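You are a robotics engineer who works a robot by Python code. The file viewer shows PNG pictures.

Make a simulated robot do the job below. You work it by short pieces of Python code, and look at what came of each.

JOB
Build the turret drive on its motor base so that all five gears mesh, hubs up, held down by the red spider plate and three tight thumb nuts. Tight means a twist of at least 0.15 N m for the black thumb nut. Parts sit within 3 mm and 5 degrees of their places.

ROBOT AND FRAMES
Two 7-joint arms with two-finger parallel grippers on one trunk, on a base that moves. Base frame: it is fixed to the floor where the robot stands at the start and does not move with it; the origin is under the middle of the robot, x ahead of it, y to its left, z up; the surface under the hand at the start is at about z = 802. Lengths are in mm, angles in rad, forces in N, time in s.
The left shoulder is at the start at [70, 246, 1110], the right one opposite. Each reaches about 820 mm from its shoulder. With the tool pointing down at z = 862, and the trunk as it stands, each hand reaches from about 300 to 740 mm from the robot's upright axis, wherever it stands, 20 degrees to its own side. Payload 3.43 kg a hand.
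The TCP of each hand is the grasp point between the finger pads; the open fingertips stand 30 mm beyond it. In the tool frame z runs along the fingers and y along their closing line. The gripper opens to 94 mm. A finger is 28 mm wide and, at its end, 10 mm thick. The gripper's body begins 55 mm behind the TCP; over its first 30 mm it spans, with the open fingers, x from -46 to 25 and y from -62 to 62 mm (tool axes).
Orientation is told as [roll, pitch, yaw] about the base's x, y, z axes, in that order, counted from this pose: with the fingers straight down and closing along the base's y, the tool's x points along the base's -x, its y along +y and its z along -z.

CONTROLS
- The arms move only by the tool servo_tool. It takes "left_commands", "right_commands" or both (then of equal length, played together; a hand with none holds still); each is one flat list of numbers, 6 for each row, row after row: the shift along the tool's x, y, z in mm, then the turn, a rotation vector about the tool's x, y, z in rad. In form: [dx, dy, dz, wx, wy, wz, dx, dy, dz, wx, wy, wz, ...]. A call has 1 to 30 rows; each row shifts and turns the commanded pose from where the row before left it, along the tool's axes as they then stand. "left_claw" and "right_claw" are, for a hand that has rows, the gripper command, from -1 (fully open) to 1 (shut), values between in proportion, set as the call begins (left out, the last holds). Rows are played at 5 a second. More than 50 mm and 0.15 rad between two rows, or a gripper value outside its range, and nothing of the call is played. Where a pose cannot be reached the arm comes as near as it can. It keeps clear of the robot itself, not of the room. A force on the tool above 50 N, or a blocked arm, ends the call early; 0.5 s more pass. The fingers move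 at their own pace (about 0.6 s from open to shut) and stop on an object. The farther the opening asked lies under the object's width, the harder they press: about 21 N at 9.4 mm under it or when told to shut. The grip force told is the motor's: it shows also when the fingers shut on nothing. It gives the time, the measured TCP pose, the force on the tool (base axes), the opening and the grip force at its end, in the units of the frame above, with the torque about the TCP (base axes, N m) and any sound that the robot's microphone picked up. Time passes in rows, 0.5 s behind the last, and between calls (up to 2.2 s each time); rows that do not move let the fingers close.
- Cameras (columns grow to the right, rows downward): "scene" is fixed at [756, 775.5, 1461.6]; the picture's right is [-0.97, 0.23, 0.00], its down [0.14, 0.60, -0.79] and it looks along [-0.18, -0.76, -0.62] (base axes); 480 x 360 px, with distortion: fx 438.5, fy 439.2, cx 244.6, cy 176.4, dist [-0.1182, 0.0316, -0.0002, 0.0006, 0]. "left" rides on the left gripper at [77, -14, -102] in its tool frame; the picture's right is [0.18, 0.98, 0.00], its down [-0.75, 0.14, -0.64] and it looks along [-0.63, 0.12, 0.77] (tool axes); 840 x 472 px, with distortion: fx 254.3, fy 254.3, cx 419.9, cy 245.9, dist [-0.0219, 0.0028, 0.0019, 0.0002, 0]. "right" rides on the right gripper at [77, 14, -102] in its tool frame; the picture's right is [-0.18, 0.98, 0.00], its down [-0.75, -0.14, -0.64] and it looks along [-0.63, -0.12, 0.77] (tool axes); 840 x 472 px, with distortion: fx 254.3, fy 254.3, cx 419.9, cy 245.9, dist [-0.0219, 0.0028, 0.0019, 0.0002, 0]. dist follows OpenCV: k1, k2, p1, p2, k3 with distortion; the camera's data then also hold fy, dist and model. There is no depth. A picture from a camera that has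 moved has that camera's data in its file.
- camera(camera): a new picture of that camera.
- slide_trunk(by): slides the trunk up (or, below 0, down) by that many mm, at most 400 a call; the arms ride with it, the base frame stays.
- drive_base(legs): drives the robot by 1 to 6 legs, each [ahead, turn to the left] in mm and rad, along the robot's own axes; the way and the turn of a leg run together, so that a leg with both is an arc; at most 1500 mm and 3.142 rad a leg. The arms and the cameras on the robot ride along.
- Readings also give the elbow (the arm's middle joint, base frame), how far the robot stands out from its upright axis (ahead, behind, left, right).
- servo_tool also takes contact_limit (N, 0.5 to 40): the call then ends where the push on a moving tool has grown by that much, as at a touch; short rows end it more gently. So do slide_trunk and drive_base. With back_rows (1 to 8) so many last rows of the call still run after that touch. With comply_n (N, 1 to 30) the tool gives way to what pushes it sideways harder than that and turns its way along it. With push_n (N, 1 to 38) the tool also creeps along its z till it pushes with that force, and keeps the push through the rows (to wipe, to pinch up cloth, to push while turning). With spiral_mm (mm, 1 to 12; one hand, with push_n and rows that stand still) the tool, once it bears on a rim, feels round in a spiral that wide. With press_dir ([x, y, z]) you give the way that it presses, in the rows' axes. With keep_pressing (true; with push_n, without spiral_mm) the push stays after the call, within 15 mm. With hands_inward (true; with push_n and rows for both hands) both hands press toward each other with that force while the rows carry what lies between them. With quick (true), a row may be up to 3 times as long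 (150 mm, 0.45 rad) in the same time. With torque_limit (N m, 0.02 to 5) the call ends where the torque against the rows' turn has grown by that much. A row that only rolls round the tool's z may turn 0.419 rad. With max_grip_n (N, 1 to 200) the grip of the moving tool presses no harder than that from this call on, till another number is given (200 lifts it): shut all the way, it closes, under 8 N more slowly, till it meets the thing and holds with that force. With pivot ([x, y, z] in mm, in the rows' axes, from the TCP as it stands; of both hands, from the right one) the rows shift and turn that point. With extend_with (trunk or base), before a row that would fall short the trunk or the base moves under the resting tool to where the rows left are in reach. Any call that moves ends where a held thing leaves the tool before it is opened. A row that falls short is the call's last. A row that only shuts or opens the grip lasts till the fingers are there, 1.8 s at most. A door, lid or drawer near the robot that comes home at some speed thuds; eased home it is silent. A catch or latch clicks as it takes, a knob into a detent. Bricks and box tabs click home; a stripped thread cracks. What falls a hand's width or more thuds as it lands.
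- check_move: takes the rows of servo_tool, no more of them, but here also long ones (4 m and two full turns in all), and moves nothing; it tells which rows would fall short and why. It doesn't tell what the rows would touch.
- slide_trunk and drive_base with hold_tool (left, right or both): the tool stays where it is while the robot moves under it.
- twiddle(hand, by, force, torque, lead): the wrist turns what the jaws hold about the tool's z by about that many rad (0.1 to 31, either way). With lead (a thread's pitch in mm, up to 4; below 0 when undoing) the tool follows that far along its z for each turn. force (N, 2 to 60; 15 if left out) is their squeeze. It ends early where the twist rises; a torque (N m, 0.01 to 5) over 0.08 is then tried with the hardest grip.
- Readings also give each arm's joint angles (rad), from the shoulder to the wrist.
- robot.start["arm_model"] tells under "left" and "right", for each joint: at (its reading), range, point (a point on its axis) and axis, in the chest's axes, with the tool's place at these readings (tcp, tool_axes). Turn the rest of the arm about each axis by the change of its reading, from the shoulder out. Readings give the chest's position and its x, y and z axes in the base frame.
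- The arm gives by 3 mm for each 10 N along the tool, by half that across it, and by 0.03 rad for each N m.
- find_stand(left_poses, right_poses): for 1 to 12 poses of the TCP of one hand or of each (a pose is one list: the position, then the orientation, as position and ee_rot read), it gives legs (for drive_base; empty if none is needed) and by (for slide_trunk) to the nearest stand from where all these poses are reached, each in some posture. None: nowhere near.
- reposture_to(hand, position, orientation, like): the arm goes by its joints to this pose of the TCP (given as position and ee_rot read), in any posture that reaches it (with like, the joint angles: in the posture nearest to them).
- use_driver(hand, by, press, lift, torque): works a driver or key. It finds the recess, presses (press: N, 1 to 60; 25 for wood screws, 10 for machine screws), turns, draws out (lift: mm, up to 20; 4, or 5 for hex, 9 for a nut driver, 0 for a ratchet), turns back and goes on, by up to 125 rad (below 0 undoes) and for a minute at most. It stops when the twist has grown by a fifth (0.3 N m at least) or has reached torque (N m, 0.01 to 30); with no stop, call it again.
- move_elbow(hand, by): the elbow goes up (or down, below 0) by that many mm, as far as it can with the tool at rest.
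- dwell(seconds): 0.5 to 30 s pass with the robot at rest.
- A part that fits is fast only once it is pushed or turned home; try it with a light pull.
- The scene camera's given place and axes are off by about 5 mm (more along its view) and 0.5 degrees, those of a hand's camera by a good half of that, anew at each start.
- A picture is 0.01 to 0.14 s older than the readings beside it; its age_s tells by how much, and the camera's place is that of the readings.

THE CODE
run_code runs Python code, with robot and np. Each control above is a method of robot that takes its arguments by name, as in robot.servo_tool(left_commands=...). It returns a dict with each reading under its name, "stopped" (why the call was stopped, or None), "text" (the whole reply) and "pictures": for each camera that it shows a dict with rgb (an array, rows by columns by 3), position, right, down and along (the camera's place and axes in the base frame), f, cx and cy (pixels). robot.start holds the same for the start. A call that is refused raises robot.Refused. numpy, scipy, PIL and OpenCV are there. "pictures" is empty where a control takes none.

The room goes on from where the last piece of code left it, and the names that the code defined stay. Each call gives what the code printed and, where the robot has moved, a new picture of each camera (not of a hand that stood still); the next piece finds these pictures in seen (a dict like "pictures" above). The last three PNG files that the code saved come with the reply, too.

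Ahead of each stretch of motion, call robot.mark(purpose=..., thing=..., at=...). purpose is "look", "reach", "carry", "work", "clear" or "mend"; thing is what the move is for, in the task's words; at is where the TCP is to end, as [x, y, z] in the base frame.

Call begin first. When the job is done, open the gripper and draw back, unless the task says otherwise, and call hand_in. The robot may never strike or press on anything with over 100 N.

Request:
begin()

```text
The code runs in /workdir/runs/start0.
time_s: 0.0
left_position: [481.7, 335.3, 1094.6]
left_ee_rot: [0.001, 0.0, 0.002]
left_contact_force: [-0.1, -0.2, -0.3]
left_wrist_torque: [-0.01, 0.01, -0.02]
left_width: 93.9
left_finger_force: 0.1
left_joint angles: [2.871, -0.058, -0.293, 1.707, 0.545, -1.412, 0.082]
left_elbow: [173.5, 239.9, 1380.7]
right_position: [535.2, -143.9, 1094.4]
right_ee_rot: [0.0, 0.001, -0.002]
right_contact_force: [-0.2, 0.4, 0.1]
right_wrist_torque: [0.01, -0.02, 0.01]
right_width: 93.9
right_finger_force: 0.1
right_joint angles: [2.426, 0.412, 0.853, 1.45, 1.831, 1.745, -2.979]
right_elbow: [262.8, -340.5, 1301.3]
trunk travel left (down, up): [-690.0, 150.0]
robot x, y, heading: [1.0, 1.5, 0.001]
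stands out: [584.0, 272.0, 398.0, 422.0]
chest position: [1.0, -0.4, 1110.1]
chest axes: [[1.0, 0.0, -0.0001], [0.0, 1.0, 0.0], [0.0001, 0.0, 1.0]]
at 0 s; pictures: scene, right, left
```

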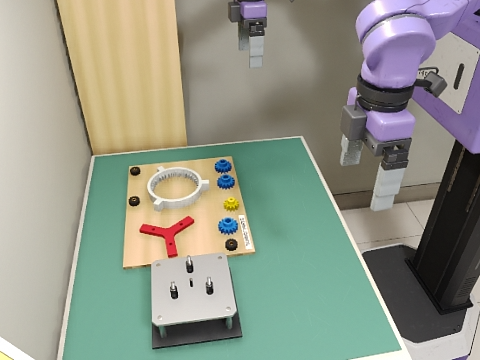

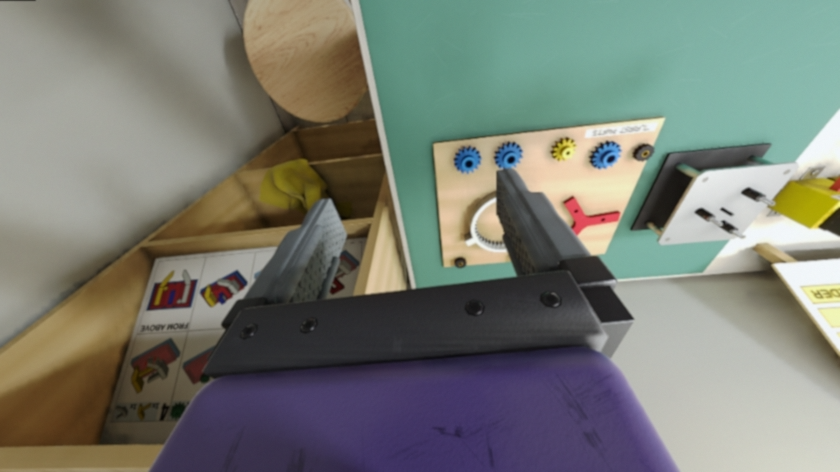

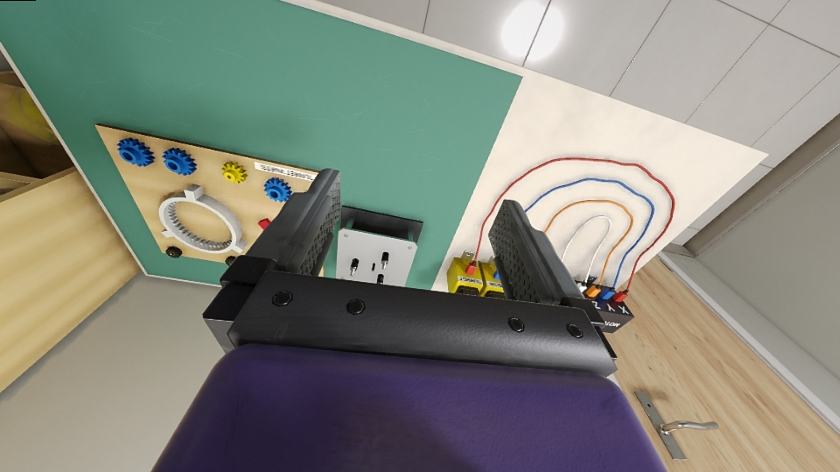

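```python
import numpy as np, cv2
from PIL import Image
S=robot.start
print(S.keys())
for k,p in S['pictures'].items():
    print(k,{a:(b if a!='rgb' else b.shape) for a,b in p.items()})
print(S['arm_model'])
def crop(p,box,s,name):
    im=Image.fromarray(p['rgb']).crop(box)
    im=im.resize((im.width*s,im.height*s),Image.LANCZOS); im.save(name)
crop(S['pictures']['scene'],(110,140,270,360),6,'a.png')
crop(S['pictures']['left'],(80,110,450,300),4,'b.png')
crop(S['pictures']['right'],(420,100,820,290),4,'c.png')
```

```text
dict_keys(['stopped', 'text', 'time_s', 'left_position', 'left_ee_rot', 'left_contact_force', 'left_wrist_torque', 'left_width', 'left_finger_force', 'left_joint angles', 'left_elbow', 'right_position', 'right_ee_rot', 'right_contact_force', 'right_wrist_torque', 'right_width', 'right_finger_force', 'right_joint angles', 'right_elbow', 'trunk travel left (down, up)', 'robot x, y, heading', 'stands out', 'chest position', 'chest axes', 'pictures', 'arm_model'])
scene {'position': array([ 756. ,  775.5, 1461.6]), 'right': array([-0.974 ,  0.2267,  0.    ]), 'down': array([ 0.1405,  0.6034, -0.785 ]), 'along': array([-0.178 , -0.7645, -0.6195]), 'f': 438.5, 'cx': 244.6, 'cy': 176.4, 'fy': 439.2, 'dist': array([-0.1182,  0.0316, -0.0002,  0.0006,  0.    ]), 'model': 'radial', 'age_s': 0.053, 'rgb': (360, 480, 3)}
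right {'position': array([ 456.1, -128.1, 1195.3]), 'right': array([ 1.866e-01,  9.824e-01, -5.000e-04]), 'down': array([ 0.7531, -0.1427,  0.6422]), 'along': array([ 0.6308, -0.1203, -0.7665]), 'f': 254.3, 'cx': 419.9, 'cy': 245.9, 'fy': 254.3, 'dist': array([-0.0219,  0.0028,  0.0019,  0.0002,  0.    ]), 'model': 'radial', 'age_s': 0.051, 'rgb': (472, 840, 3)}
left {'position': array([ 405.2,  320.8, 1196.1]), 'right': array([-1.836e-01,  9.829e-01, -6.000e-04]), 'down': array([0.7536, 0.1412, 0.6419]), 'along': array([ 0.6311,  0.1174, -0.7667]), 'f': 254.3, 'cx': 419.9, 'cy': 245.9, 'fy': 254.3, 'dist': array([-0.0219,  0.0028,  0.0019,  0.0002,  0.    ]), 'model': 'radial', 'age_s': 0.04, 'rgb': (472, 840, 3)}
{'left': {'at': [2.87124, -0.05829, -0.29304, 1.70746, 0.54472, -1.41215, 0.08151], 'range': [[-1.15192, 2.96706], [-0.40143, 2.56563], [-2.56563, 2.56563], [0.03491, 2.51327], [-2.86234, 2.86234], [-2.86234, 2.86234], [-3.00197, 3.00197]], 'point': [[69.8, 177.0, 0.1], [69.8, 246.3, 0.1], [93.0, 241.2, 83.6], [174.5, 237.9, 271.5], [280.5, 268.8, 259.4], [481.1, 335.6, 175.7], [481.2, 335.6, 120.7]], 'axis': [[0.0, -1.0, 0.0], [-0.9637, 0.0, 0.2669], [-0.2665, 0.0583, -0.9621], [-0.2635, 0.9557, 0.131], [-0.8822, -0.2937, 0.3681], [-0.0709, -0.863, 0.5001], [-0.0006, 0.0, 1.0]], 'slides': [False, False, False, False, False, False, False], 'tcp': [481.2, 335.6, -14.3], 'tool_axes': [[-1.0, 0.0002, -0.0006], [0.0002, 1.0, 0.0], [0.0006, 0.0, -1.0]]}, 'right': {'at': [2.42531, 0.41225, 0.85416, 1.45089, 1.83068, 1.74533, -2.97963], 'range': [[-1.15192, 2.96706], [-0.40143, 2.56563], [-2.56563, 2.56563], [0.03491, 2.51327], [-2.86234, 2.86234], [-2.86234, 2.86234], [-3.00197, 3.00197]], 'point': [[69.8, -177.1, 0.1], [69.8, -246.3, 0.1], [122.1, -281.1, 60.1], [264.6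, -341.8, 194.1], [361.3, -287.8, 202.5], [534.3, -142.7, 175.4], [534.3, -142.7, 120.4]], 'axis': [[0.0, -1.0, 0.0], [0.7543, 0.0, -0.6565], [0.6015, -0.4007, 0.6911], [-0.3959, 0.6018, 0.6936], [0.7608, 0.6379, -0.1192], [-0.1378, 0.8551, -0.4999], [0.0006, 0.0005, -1.0]], 'slides': [False, False, False, False, False, False, False], 'tcp': [534.4, -142.6, -14.7], 'tool_axes': [[-1.0, 0.0017, -0.0006], [0.0017, 1.0, 0.0005], [0.0006, 0.0005, -1.0]]}}
at 0 s; pictures: a.png, b.png, c.png
```

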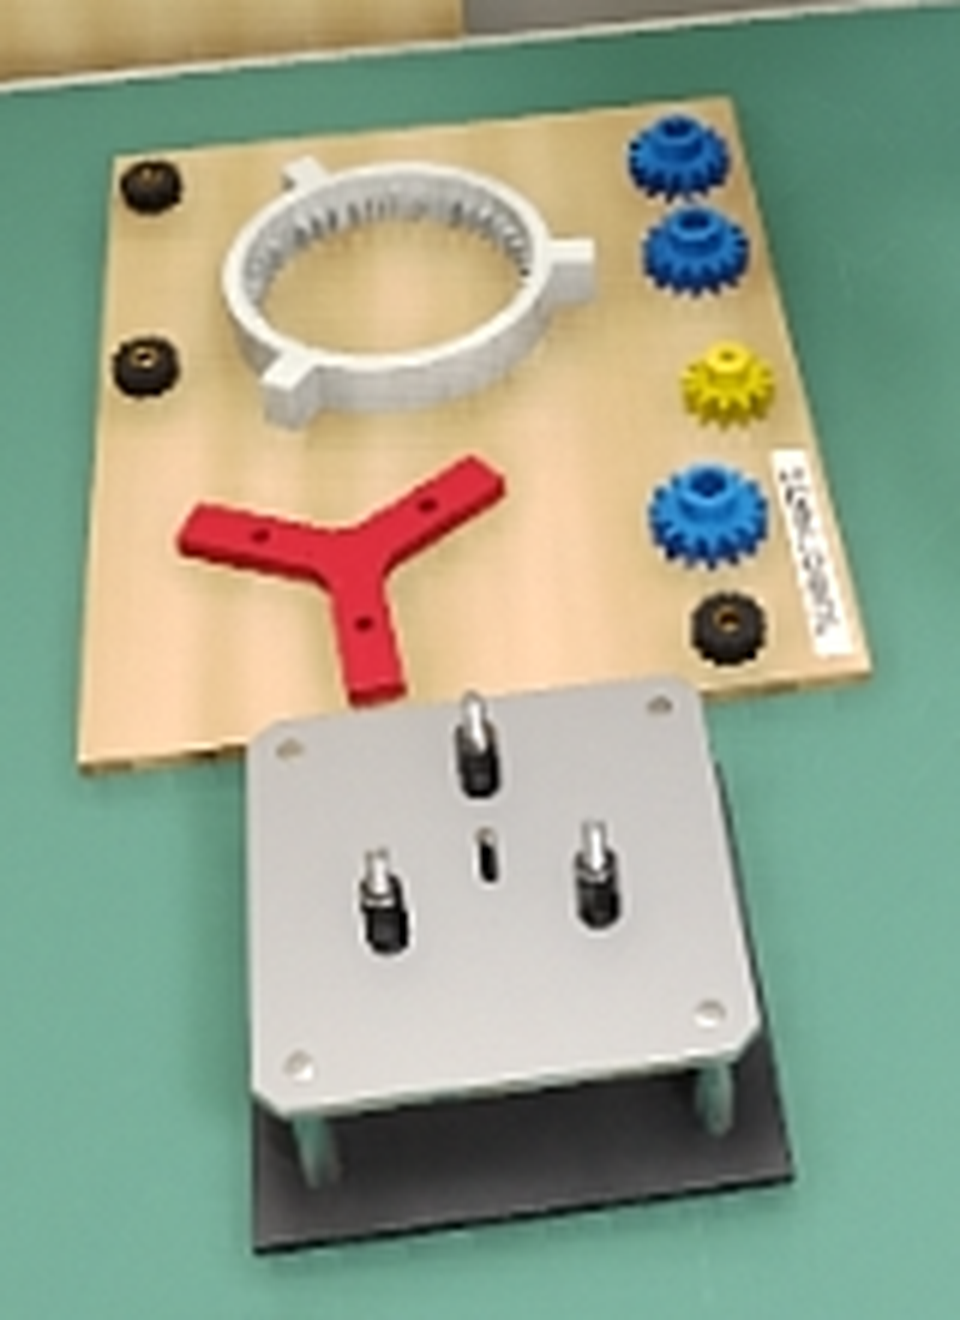

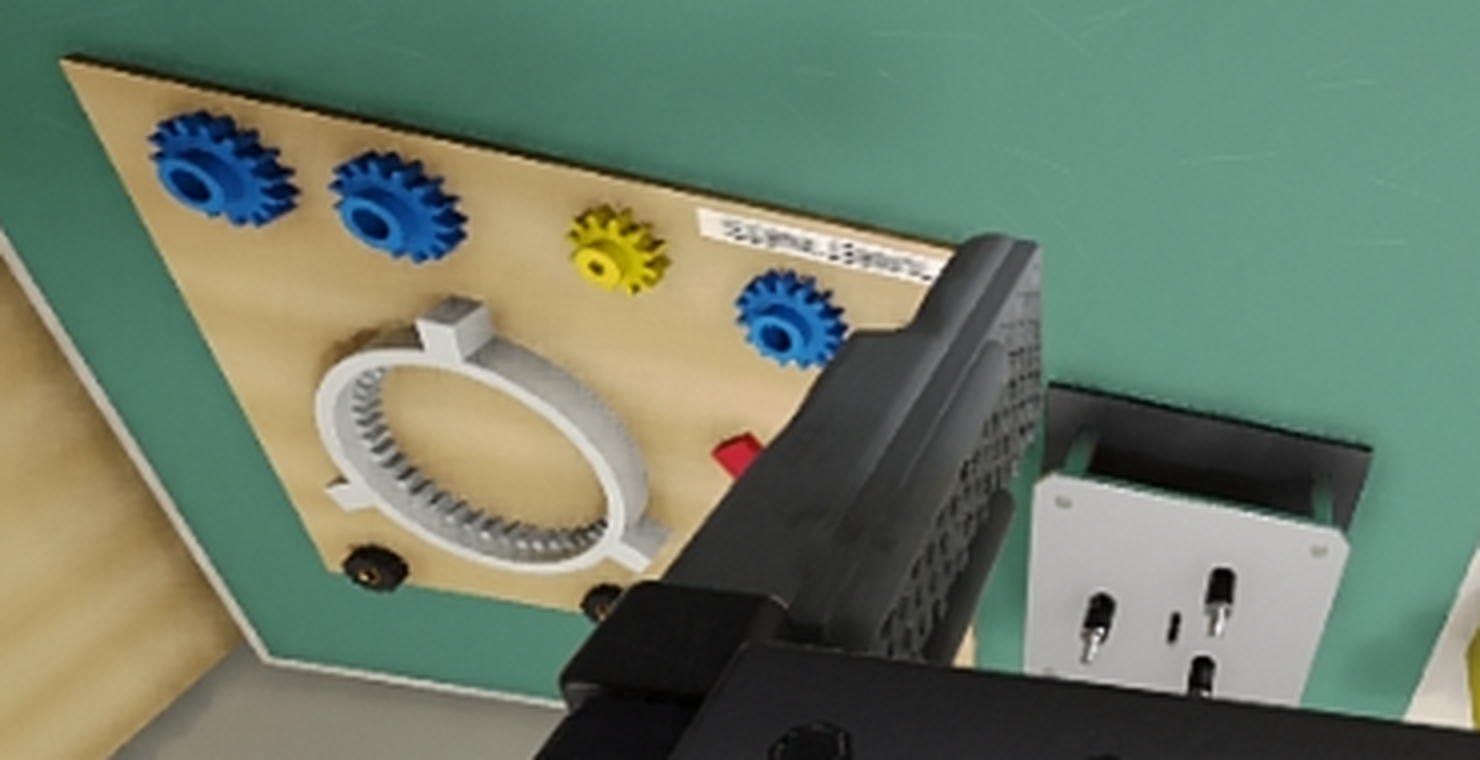

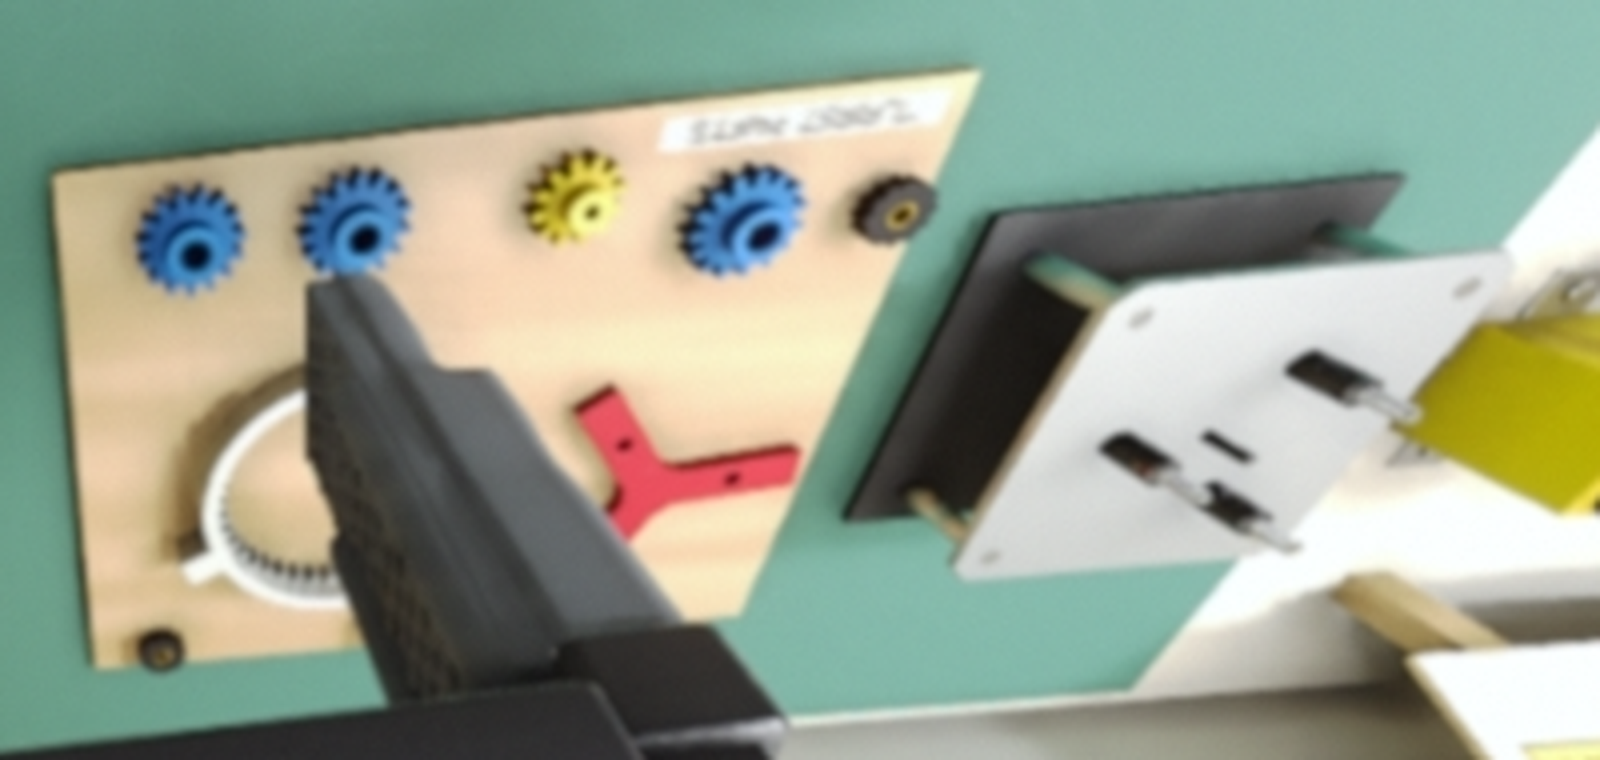

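```python
from scipy.spatial.transform import Rotation as Rot
from scipy.optimize import least_squares
def Kd(p): return np.array([[p['f'],0,p['cx']],[0,p.get('fy',p['f']),p['cy']],[0,0,1.]]), np.array(p['dist'],float)
def Rc(p):
    M=np.array([p['right'],p['down'],p['along']],float).T
    u,s,vt=np.linalg.svd(M); return u@vt
def ray(p,uv):
    K,d=Kd(p)
    x=cv2.undistortPointsIter(np.array([[uv]],float),K,d,None,None,(3,50,1e-9))[0,0]
    v=Rc(p)@np.array([x[0],x[1],1.]); return np.array(p['position'],float),v/np.linalg.norm(v)
def onz(p,uv,z):
    o,v=ray(p,uv); return o+v*(z-o[2])/v[2]
def proj(p,X):
    K,d=Kd(p); X=np.atleast_2d(np.array(X,float))
    Xc=(X-np.array(p['position']))@Rc(p)
    return cv2.projectPoints(Xc,np.zeros(3),np.zeros(3),K,d)[0][:,0]
def tri(obs):
    A=np.zeros((3,3));b=np.zeros(3);rs=[]
    for p,uv in obs:
        o,v=ray(p,uv);M=np.eye(3)-np.outer(v,v);A+=M;b+=M@o;rs.append((o,M))
    X=np.linalg.solve(A,b)
    return X,[float(np.linalg.norm(M@(X-o))) for o,M in rs]
P0=S['pictures']; sc,le,ri=P0['scene'],P0['left'],P0['right']
def cs(x,y): return (110+(x+.5)/6-.5,140+(y+.5)/6-.5)
def cl(x,y): return (80+(x+.5)/4-.5,110+(y+.5)/4-.5)
def cr(x,y): return (420+(x+.5)/4-.5,100+(y+.5)/4-.5)
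F={'b1':[(sc,cs(677,125)),(le,cl(190,184)),(ri,cr(196,256))],
'b2':[(sc,cs(695,218)),(le,cl(370,223)),(ri,cr(365,238))],
'sun':[(sc,cs(726,356)),(le,cl(597,268)),(ri,cr(592,212))],
'b3':[(sc,cs(708,483)),(le,cl(776,336)),(ri,cr(763,235))],
'nut1':[(sc,cs(729,618)),(ri,cr(902,215))],
'nut2':[(sc,cs(149,176)),(le,cl(368,574)),(ri,cr(162,654))],
'nut3':[(sc,cs(143,356)),(le,cl(604,605))],
'pinA_top':[(sc,cs(473,697)),(le,cl(1088,657)),(ri,cr(1212,500))],
'pinB_top':[(sc,cs(594,825)),(le,cl(1216,632)),(ri,cr(1416,412))],
'pinC_top':[(sc,cs(376,853)),(ri,cr(1296,546))],
'shaft_top':[(sc,cs(486,834)),(le,cl(1172,641)),(ri,cr(1250,457))],
'scr1':[(sc,cs(659,705)),(le,cl(1063,501)),(ri,cr(1141,318))],
'scr2':[(sc,cs(710,1012)),(le,cl(1319,550)),(ri,cr(1467,287))],
'scr3':[(sc,cs(289,748)),(ri,cr(991,556))],
'board1':[(sc,cs(729,96)),(le,cl(62,61)),(ri,cr(54,175))],
'board2':[(sc,cs(871,668)),(ri,cr(982,70))],
'board3':[(sc,cs(114,157)),(le,cl(331,571)),(ri,cr(95,668))],
'board4':[(sc,cs(79,764)),(ri,cr(742,613))],
'sp1':[(sc,cs(427,505)),(ri,cr(625,444))],
'sp2':[(sc,cs(364,624)),(ri,cr(732,478))],
}
np.set_printoptions(precision=2,suppress=True)
for k,o in F.items():
    X,r=tri(o);print(k,X,np.round(r,1))
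print('scr4',onz(sc,cs(299,1064),865))
print('sp3',onz(sc,cs(261,537),816))
crop(ri,(90,230,380,450),4,'a.png');crop(ri,(720,150,840,380),5,'b.png');crop(le,(430,230,660,350),5,'c.png')
```

```text
b1 [614.15 -83.66 827.01] [2.4 1.1 1.5]
b2 [618.77 -21.92 827.05] [2.5 1.3 1.3]
sun [623.54  59.56 826.52] [2.9 1.5 1.5]
b3 [643.07 123.73 826.51] [2.7 1.  2. ]
nut1 [647.96 180.36 817.47] [2.8 2.8]
nut2 [ 827.94 -113.99  815.8 ] [1.9 0.7 1.3]
nut3 [833.02  -2.43 812.77] [0.1 0.1]
pinA_top [737.63 265.21 896.08] [2.6 2.6 4.3]
pinB_top [711.64 317.62 895.26] [2.5 1.7 3. ]
pinC_top [771.25 314.79 895.15] [2.7 2.7]
shaft_top [740.35 298.12 875.31] [2.6 1.1 2.7]
scr1 [682.43 246.6  858.08] [3.1 1.3 2.5]
scr2 [689.58 357.05 857.82] [3.6 2.  2.7]
scr3 [793.09 239.82 857.78] [2.3 2.3]
board1 [ 583.38 -131.15  803.92] [2.9 2.2 1.2]
board2 [603.89 201.18 803.84] [2.4 2.4]
board3 [ 844.28 -149.37  802.32] [2.4 1.  2. ]
board4 [863.92 184.36 804.31] [2.5 2.5]
sp1 [739.25  98.9  812.61] [2.4 2.4]
sp2 [766.85 150.87 812.65] [2.6 2.6]
scr4 [797.09 357.55 865.  ]
sp3 [795.55 107.37 816.  ]
at 0 s; pictures: a.png, b.png, c.png
```

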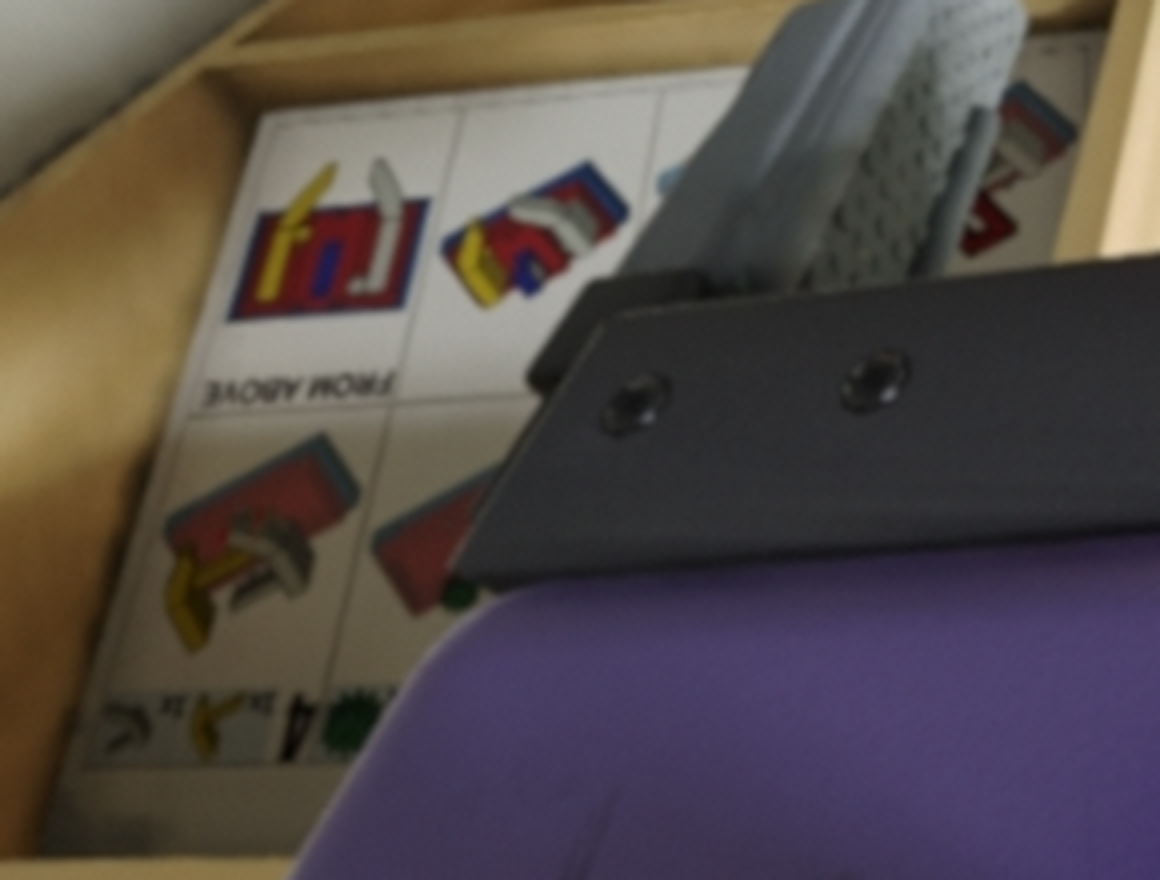

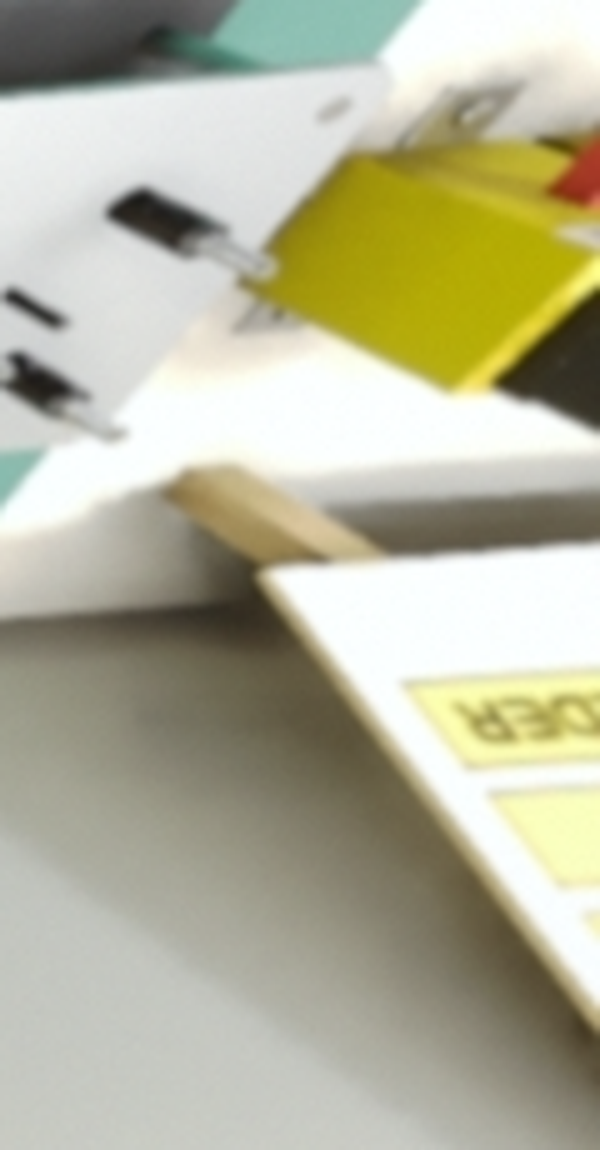

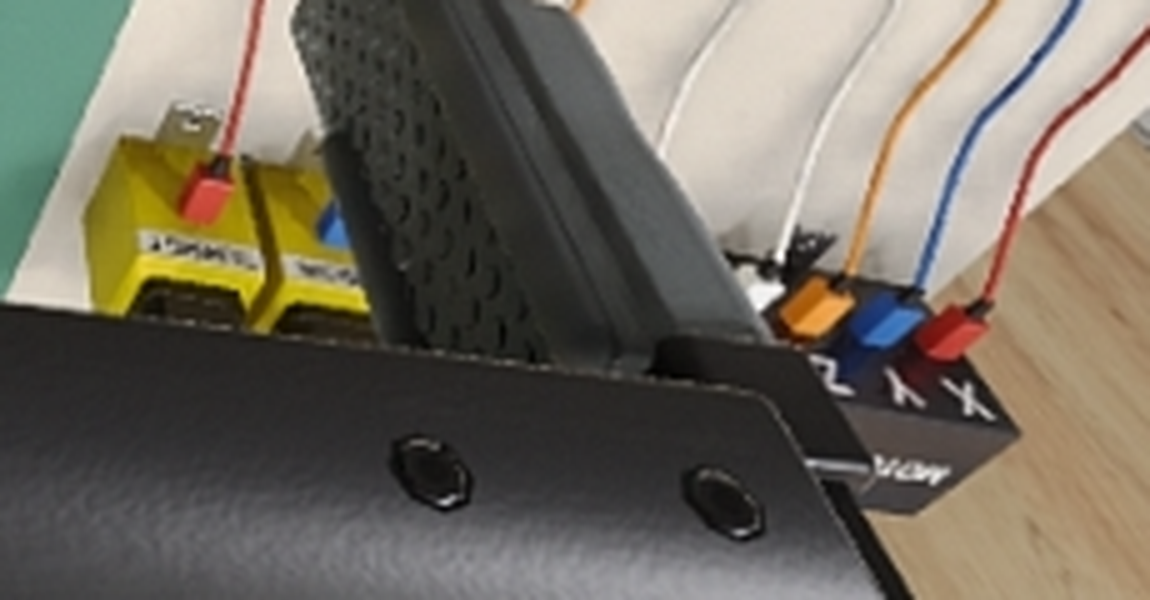

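```python
for n,uv in [('tbl far-front corner',(303,136)),('tbl front near',(410,358)),('tbl back far',(92,155)),('shelf edge',(187,146))]:
    print(n,onz(sc,uv,800))
for uv in [(285,0),(525,68),(769,153),(146,275)]: print('L',uv,onz(le,uv,800))
for uv in [(352,0),(410,286)]: print('R',uv,onz(ri,uv,800))
for uv in [(362,252),(400,245),(418,343),(462,330)]: print('base',uv,onz(sc,uv,60),onz(sc,uv,200))
for z in (450,600,750): print('stool',z,onz(ri,(305,55),z),onz(ri,(318,122),z))
poses=[[614,-84,850,0,0,0],[828,-114,840,0,0,-0.4],[833,-2,840,0,0,-0.3],[648,180,840,0,0,0],[771,315,920,0,0,0],[711,317,920,0,0,0],[740,298,1000,0,0,0]]
r=robot.find_stand(left_poses=poses);print(r['text'])
crop(sc,(0,0,480,360),3,'a.png')
```

```text
tbl far-front corner [ 367.82 -179.71  800.  ]
tbl front near [411.05 486.96 800.  ]
tbl back far [ 937.41 -220.79  800.  ]
shelf edge [ 686.42 -203.68  800.  ]
L (285, 0) [399.57 163.12 800.  ]
L (525, 68) [410.73 459.8  800.  ]
L (769, 153) [436.99 892.06 800.  ]
L (146, 275) [ 931.46 -222.62  800.  ]
R (352, 0) [ 408.82 -197.8   800.  ]
R (410, 286) [ 897.17 -235.66  800.  ]
base (362, 252) [ -17.37 -332.86   60.  ] [  59.88 -222.15  200.  ]
base (400, 245) [-198.29 -329.66   60.  ] [-102.97 -219.27  200.  ]
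base (418, 343) [-31.63 119.02  60.  ] [ 47.04 184.59 200.  ]
base (462, 330) [-219.13  115.     60.  ] [-121.72  180.98  200.  ]
stool 450 [ 436.85 -402.52  450.  ] [ 582.61 -436.26  450.  ]
stool 600 [ 440.73 -347.29  600.  ] [ 557.15 -374.24  600.  ]
stool 750 [ 444.6  -292.06  750.  ] [ 531.69 -312.22  750.  ]
legs: [[150.0, 0.0], [0.0, -1.047]]
by: 0.0
at 0 s; pictures: scene, a.png
```

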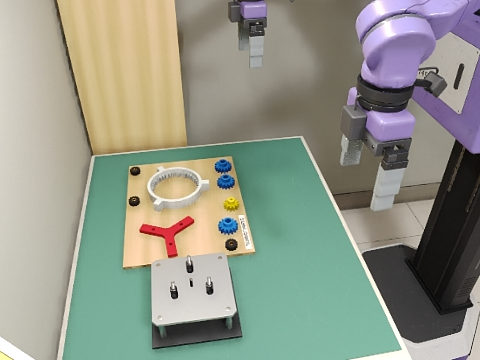

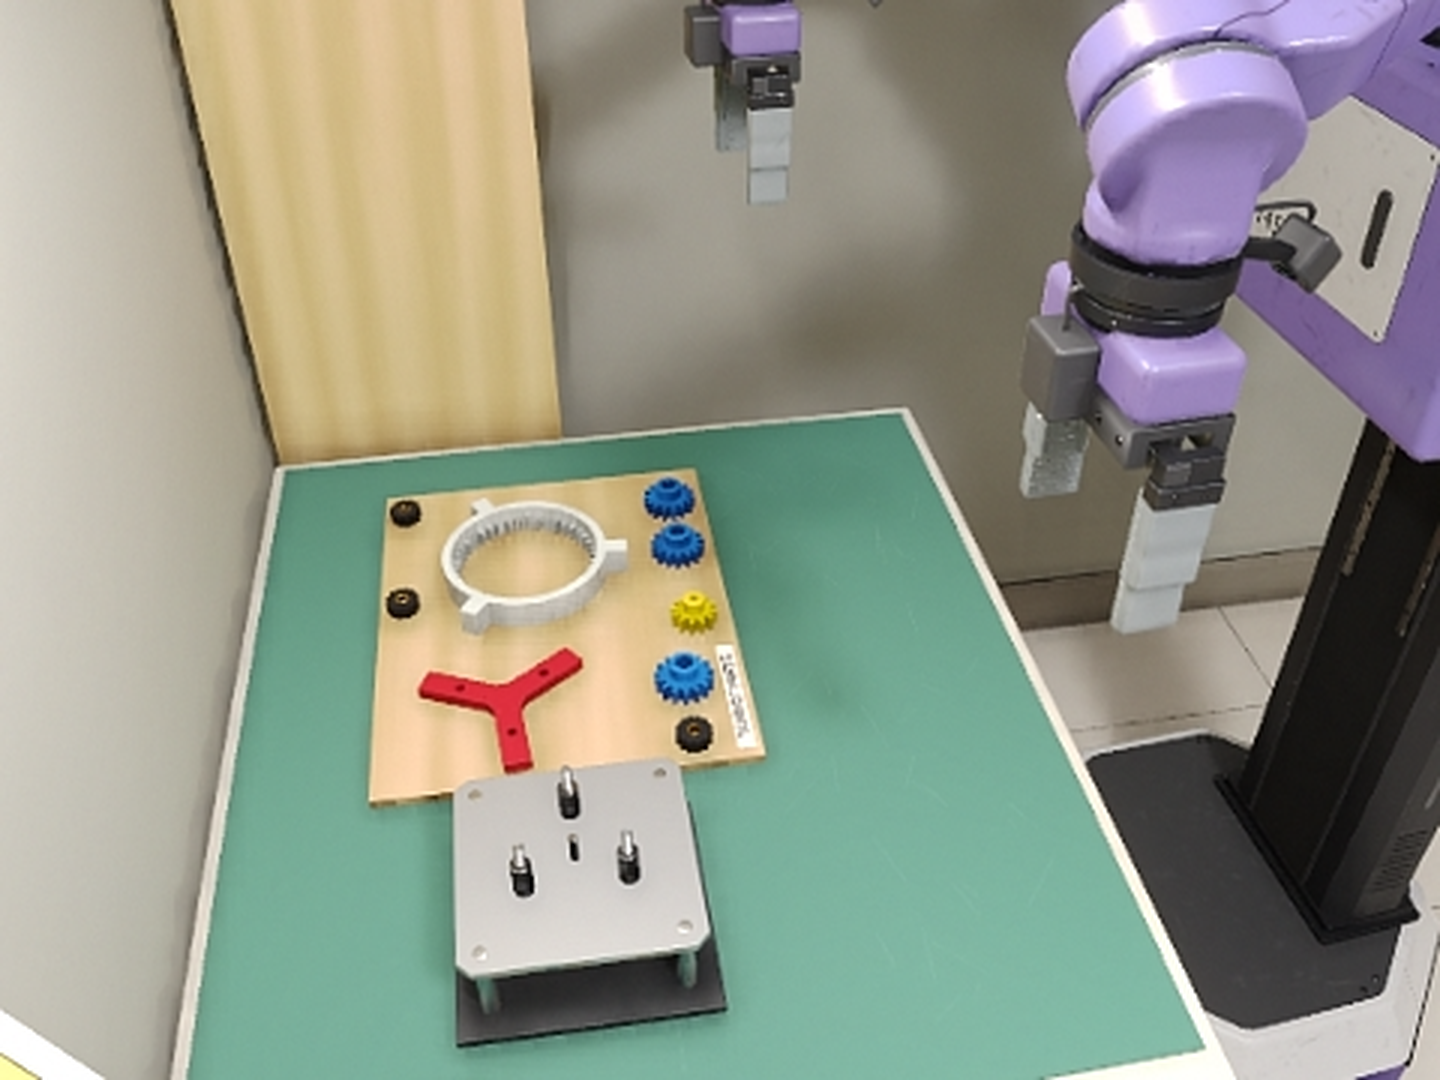

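```python
for uv in [(338,211),(432,200)]: print('wall',onz(sc,uv,0))
# shelf front edge: intersect vertical planes
def xyint(a,b):
    (o1,v1),(o2,v2)=a,b
    t=np.linalg.solve(np.array([v1[:2],-v2[:2]]).T,(o2-o1)[:2]);return o1+v1*t[0],o2+v2*t[1]
print(xyint(ray(sc,(186,140)),ray(le,(76,168))))
crop(sc,(350,220,480,360),6,'a.png')
AM=S['arm_model']['left']
def fk(q,AM=AM):
    T=np.eye(4);pts=[]
    for i in range(7):
        a=np.array(AM['axis'][i]);a=a/np.linalg.norm(a);p=np.array(AM['point'][i])
        pts.append(T[:3,:3]@p+T[:3,3])
        R=Rot.from_rotvec(a*(q[i]-AM['at'][i])).as_matrix()
        M=np.eye(4);M[:3,:3]=R;M[:3,3]=p-R@p;T=T@M
    return T[:3,:3]@np.array(AM['tcp'])+T[:3,3],T[:3,:3]@np.array(AM['tool_axes']).T,np.array(pts)
R0=np.diag([-1.,1,-1])
def Rtool(rpy): return Rot.from_euler('xyz',rpy).as_matrix()@R0
lo,hi=np.array(AM['range']).T
def ik(p,R,q0):
    f=lambda q:np.r_[(fk(q)[0]-p),300*Rot.from_matrix(fk(q)[1]@R.T).as_rotvec(),1.0*(q-q0)]
    s=least_squares(f,np.clip(q0,lo+.03,hi-.03),bounds=(lo+.02,hi-.02));return s.x,np.linalg.norm(s.fun[:6])
for L,th in [(80,-0.8),(100,-0.65)]:
    b=np.array([L*np.sin(th)/th,L*(1-np.cos(th))/th,1110]);Rb=Rot.from_euler('z',th).as_matrix();print(b)
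    q=np.array(AM['at'])
    for p in [[482,335,1094],[690,290,960],[623,60,850],[740,298,900],[614,-84,850],[771,315,920],[828,-114,838],[833,-2,838]]:
        q,e=ik(Rb.T@(np.array(p)-b),Rb.T@Rtool([0,0,0]),q);print(p,q,round(e,1),Rb@fk(q)[2][3]+b)
```

```text
wall [ -49.02 -656.96    0.  ]
wall [-557.25 -619.42    0.  ]
(array([ 684.71, -244.13,  792.85]), array([ 684.71, -244.13,  775.55]))
[  71.74  -30.33 1110.  ]
[482, 335, 1094] [ 2.95 -0.1  -1.81  2.15  0.56 -1.35 -0.71] 0.0 [ 332.11   56.56 1396.9 ]
[690, 290, 960] [ 2.66  0.4  -1.3   1.77  0.75 -1.07 -0.51] 0.0 [ 483.72   98.66 1333.22]
[623, 60, 850] [ 2.5   0.1  -0.7   2.21  0.91 -0.56 -0.4 ] 0.0 [ 462.59  -12.17 1325.98]
[740, 298, 900] [ 2.5   0.6  -1.17  1.54  0.78 -1.03 -0.48] 0.0 [ 530.2   119.45 1281.94]
[614, -84, 850] [ 2.42 -0.19 -0.42  2.08  0.99 -0.68  0.04] 0.0 [ 411.2   -89.61 1307.51]
[771, 315, 920] [ 2.49  0.68 -1.17  1.35  0.77 -1.17 -0.38] 0.0 [ 536.49  135.29 1269.51]
[828, -114, 838] [ 1.89  0.13 -0.62  1.01  0.99 -1.22  0.43] 0.0 [ 530.5   -69.15 1177.02]
[833, -2, 838] [ 1.99  0.27 -0.7   1.19  0.97 -1.13  0.15] 0.0 [ 546.01  -29.73 1200.  ]
[  93.11  -31.37 1110.  ]
[482, 335, 1094] [ 2.95 -0.22 -1.62  2.23  0.58 -1.36 -0.67] 0.0 [ 320.21   62.07 1393.88]
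[690, 290, 960] [ 2.57  0.24 -1.12  1.83  0.81 -1.07 -0.5 ] 0.0 [ 481.7   102.28 1334.68]
[623, 60, 850] [ 2.46 -0.1  -0.53  2.2   1.03 -0.62 -0.36] 0.0 [ 449.88  -12.16 1318.47]
[740, 298, 900] [ 2.4   0.42 -1.01  1.61  0.84 -1.02 -0.48] 0.0 [ 529.79  124.09 1285.7 ]
[614, -84, 850] [ 2.42 -0.38 -0.29  2.02  1.05 -0.74  0.12] 0.0 [ 397.47  -77.54 1296.49]
[771, 315, 920] [ 2.41  0.51 -1.    1.43  0.77 -1.13 -0.36] 0.0 [ 534.18  146.46 1278.04]
[828, -114, 838] [ 1.85 -0.03 -0.56  0.91  0.98 -1.27  0.53] 0.0 [ 529.86  -44.03 1165.64]
[833, -2, 838] [ 1.96  0.09 -0.61  1.16  0.97 -1.15  0.22] 0.0 [ 542.27  -10.06 1195.71]
at 0 s; pictures: a.png
```

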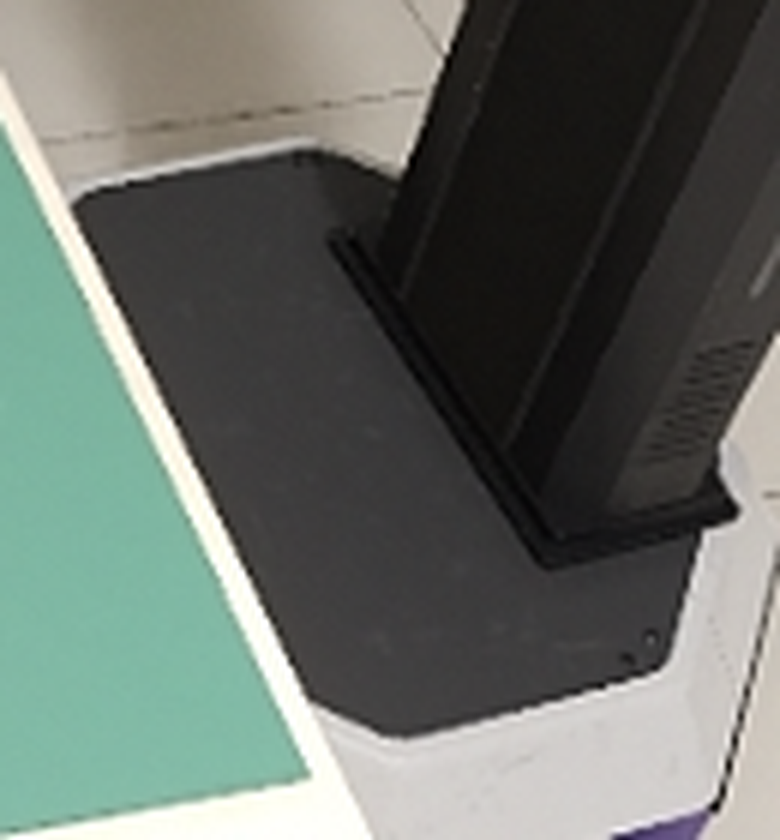

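```python
robot.mark(purpose="reach",thing="yellow sun gear",at=[653,-111,1094])
r=robot.drive_base(legs=[[82,-0.75]])
print(r['text'])
```

```text
time_s: 2.6
left_position: [655.5, -116.1, 1093.4]
left_ee_rot: [0.0, 0.0, -0.755]
left_contact_force: [1.0, -0.1, -0.3]
left_wrist_torque: [-0.01, 0.01, 0.03]
left_width: 93.9
left_finger_force: 0.0
left_joint angles: [2.869, -0.058, -0.293, 1.707, 0.543, -1.412, 0.082]
left_elbow: [368.7, 21.7, 1379.3]
right_position: [367.3, -500.1, 1094.8]
right_ee_rot: [0.0, -0.001, -0.758]
right_contact_force: [0.3, 0.1, -0.5]
right_wrist_torque: [-0.01, 0.0, -0.02]
right_width: 93.9
right_finger_force: 0.1
right_joint angles: [2.424, 0.412, 0.855, 1.45, 1.831, 1.745, -2.979]
right_elbow: [34.6, -460.9, 1305.2]
trunk travel left (down, up): [-690.0, 150.0]
robot x, y, heading: [75.7, -32.2, -0.754]
stands out: [584.0, 272.0, 398.0, 421.0]
chest position: [75.3, -29.9, 1109.1]
chest axes: [[0.7277, -0.6859, 0.0], [0.6859, 0.7277, -0.0005], [0.0003, 0.0003, 1.0]]
at 3 s; pictures: scene, right, left
```

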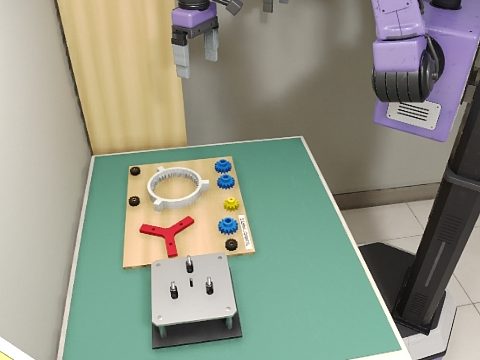

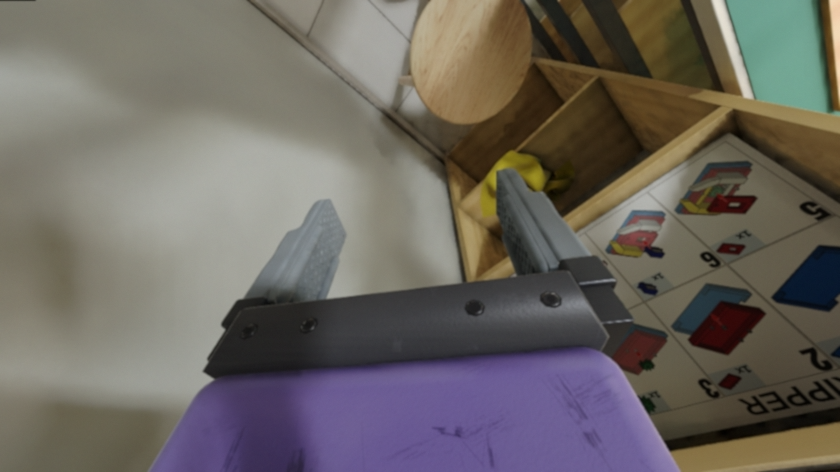

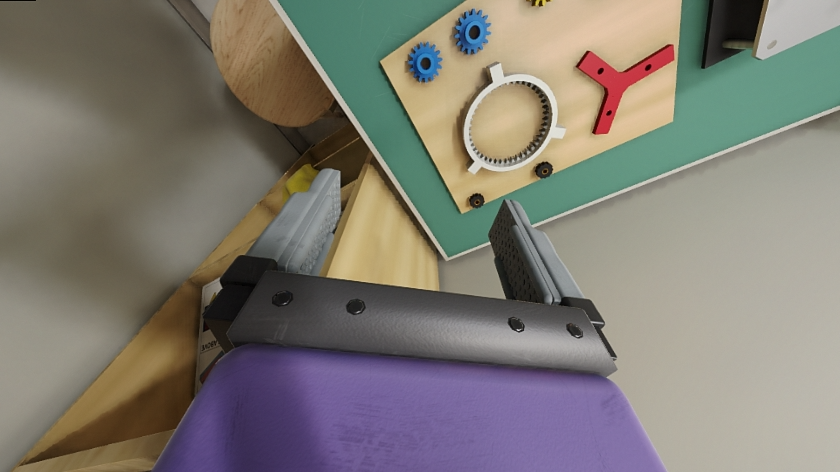

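```python
VIEWS={'v0':le,'v1':seen['left']}
LAST={'r':r}
CMD={'p':np.array(r['left_position'],float),'R':Rtool(r['left_ee_rot'])}
def claw(w): return float(np.clip(1-2*w/94,-1,1))
def brief(r):
    print('t',r['time_s'],'pos',r['left_position'],'rot',r['left_ee_rot'],'F',r['left_contact_force'],'T',r['left_wrist_torque'],'w',r['left_width'],'g',r['left_finger_force'],'q',r['left_joint angles'],'stopped:',r['stopped'])
    for l in r['text'].split('\n'):
        if not l.startswith(('left_','right_','time_s','trunk travel','robot x','stands out','chest')): print('   >',l)
def plan(wps,step=40,rstep=0.13,ease=True):
    # wps: list of (pos, yaw or rpy); returns rows and the end pose
    P=[CMD['p']];Rs=[CMD['R']]
    for p,y in wps:
        P.append(np.array(p,float));Rs.append(Rs[-1] if y is None else Rtool([0,0,y] if np.isscalar(y) else y))
    L=[max(np.linalg.norm(P[i+1]-P[i])/step,Rot.from_matrix(Rs[i].T@Rs[i+1]).magnitude()/rstep,1e-6) for i in range(len(P)-1)]
    cum=np.r_[0,np.cumsum(L)];tot=cum[-1]
    n=int(np.ceil(tot))
    if ease and tot>0.5:
        n+=1;w=np.ones(n);w[0]=0.55;w[-1]=0.45
    else: w=np.ones(n)
    s=np.cumsum(w)/w.sum()*tot
    rows=[];p,R=P[0],Rs[0]
    for t in s:
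        i=min(np.searchsorted(cum,t-1e-9)-1,len(L)-1);i=max(i,0);u=(t-cum[i])/L[i]
        pn=P[i]+u*(P[i+1]-P[i]);Rn=Rs[i]@Rot.from_rotvec(u*Rot.from_matrix(Rs[i].T@Rs[i+1]).as_rotvec()).as_matrix()
        rows+=list(R.T@(pn-p))+list(Rot.from_matrix(R.T@Rn).as_rotvec());p,R=pn,Rn
    return [float(x) for x in rows],p,R
def sync(r): CMD['p']=np.array(r['left_position'],float);CMD['R']=Rtool(r['left_ee_rot'])
def go(wps,w=None,step=40,rstep=0.13,ease=True,**kw):
    rows,p,R=plan(wps,step,rstep,ease)
    if w is not None: kw['left_claw']=claw(w)
    r=robot.servo_tool(left_commands=rows,**kw);LAST['r']=r
    if r['stopped']: sync(r)
    else: CMD['p'],CMD['R']=p,R
    brief(r);return r
READ={}
def snap(name):
    r=robot.camera(camera='left');VIEWS[name]=r['pictures']['left'];READ[name]=(np.array(LAST['r']['left_position']),np.array(LAST['r']['left_ee_rot']),CMD['p'].copy(),CMD['R'].copy());return VIEWS[name]
def zoom(p,X,half,s,name):
    u=proj(p,X)[0].round().astype(int);box=(u[0]-half,u[1]-half,u[0]+half,u[1]+half);crop(p,box,s,name);print(name,'box',tuple(int(b) for b in box),'scale',s);return box
wps=[([640,60,905],0.0)]
print(robot.check_move(left_commands=plan(wps)[0])['text'])
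robot.mark(purpose="reach",thing="yellow sun gear",at=[628,60,895])
r=go([([628,60,895],0.0)],w=56)
v=snap('v2');zoom(v,[623,60,820],50,10,'a.png');zoom(v,[740,298,870],80,6,'b.png')
crop(VIEWS['v1'],(390,0,690,220),5,'c.png')
```

```text
every row is in reach
t 4.7 pos [628.9, 59.9, 896.6] rot [0.001, -0.001, -0.002] F [-1.7, 0.1, 0.4] T [0.04, -0.02, -0.01] w 55.8 g 0.1 q [2.71, 0.115, -0.632, 2.206, 0.482, -0.628, 0.014] stopped: None
   > left joints allow a turn about the tool's z of: [3.665, -3.316]
a.png box (371, 114, 471, 214) scale 10
b.png box (557, 262, 717, 422) scale 6
at 5 s; pictures: scene, left, a.png, b.png, c.png
```

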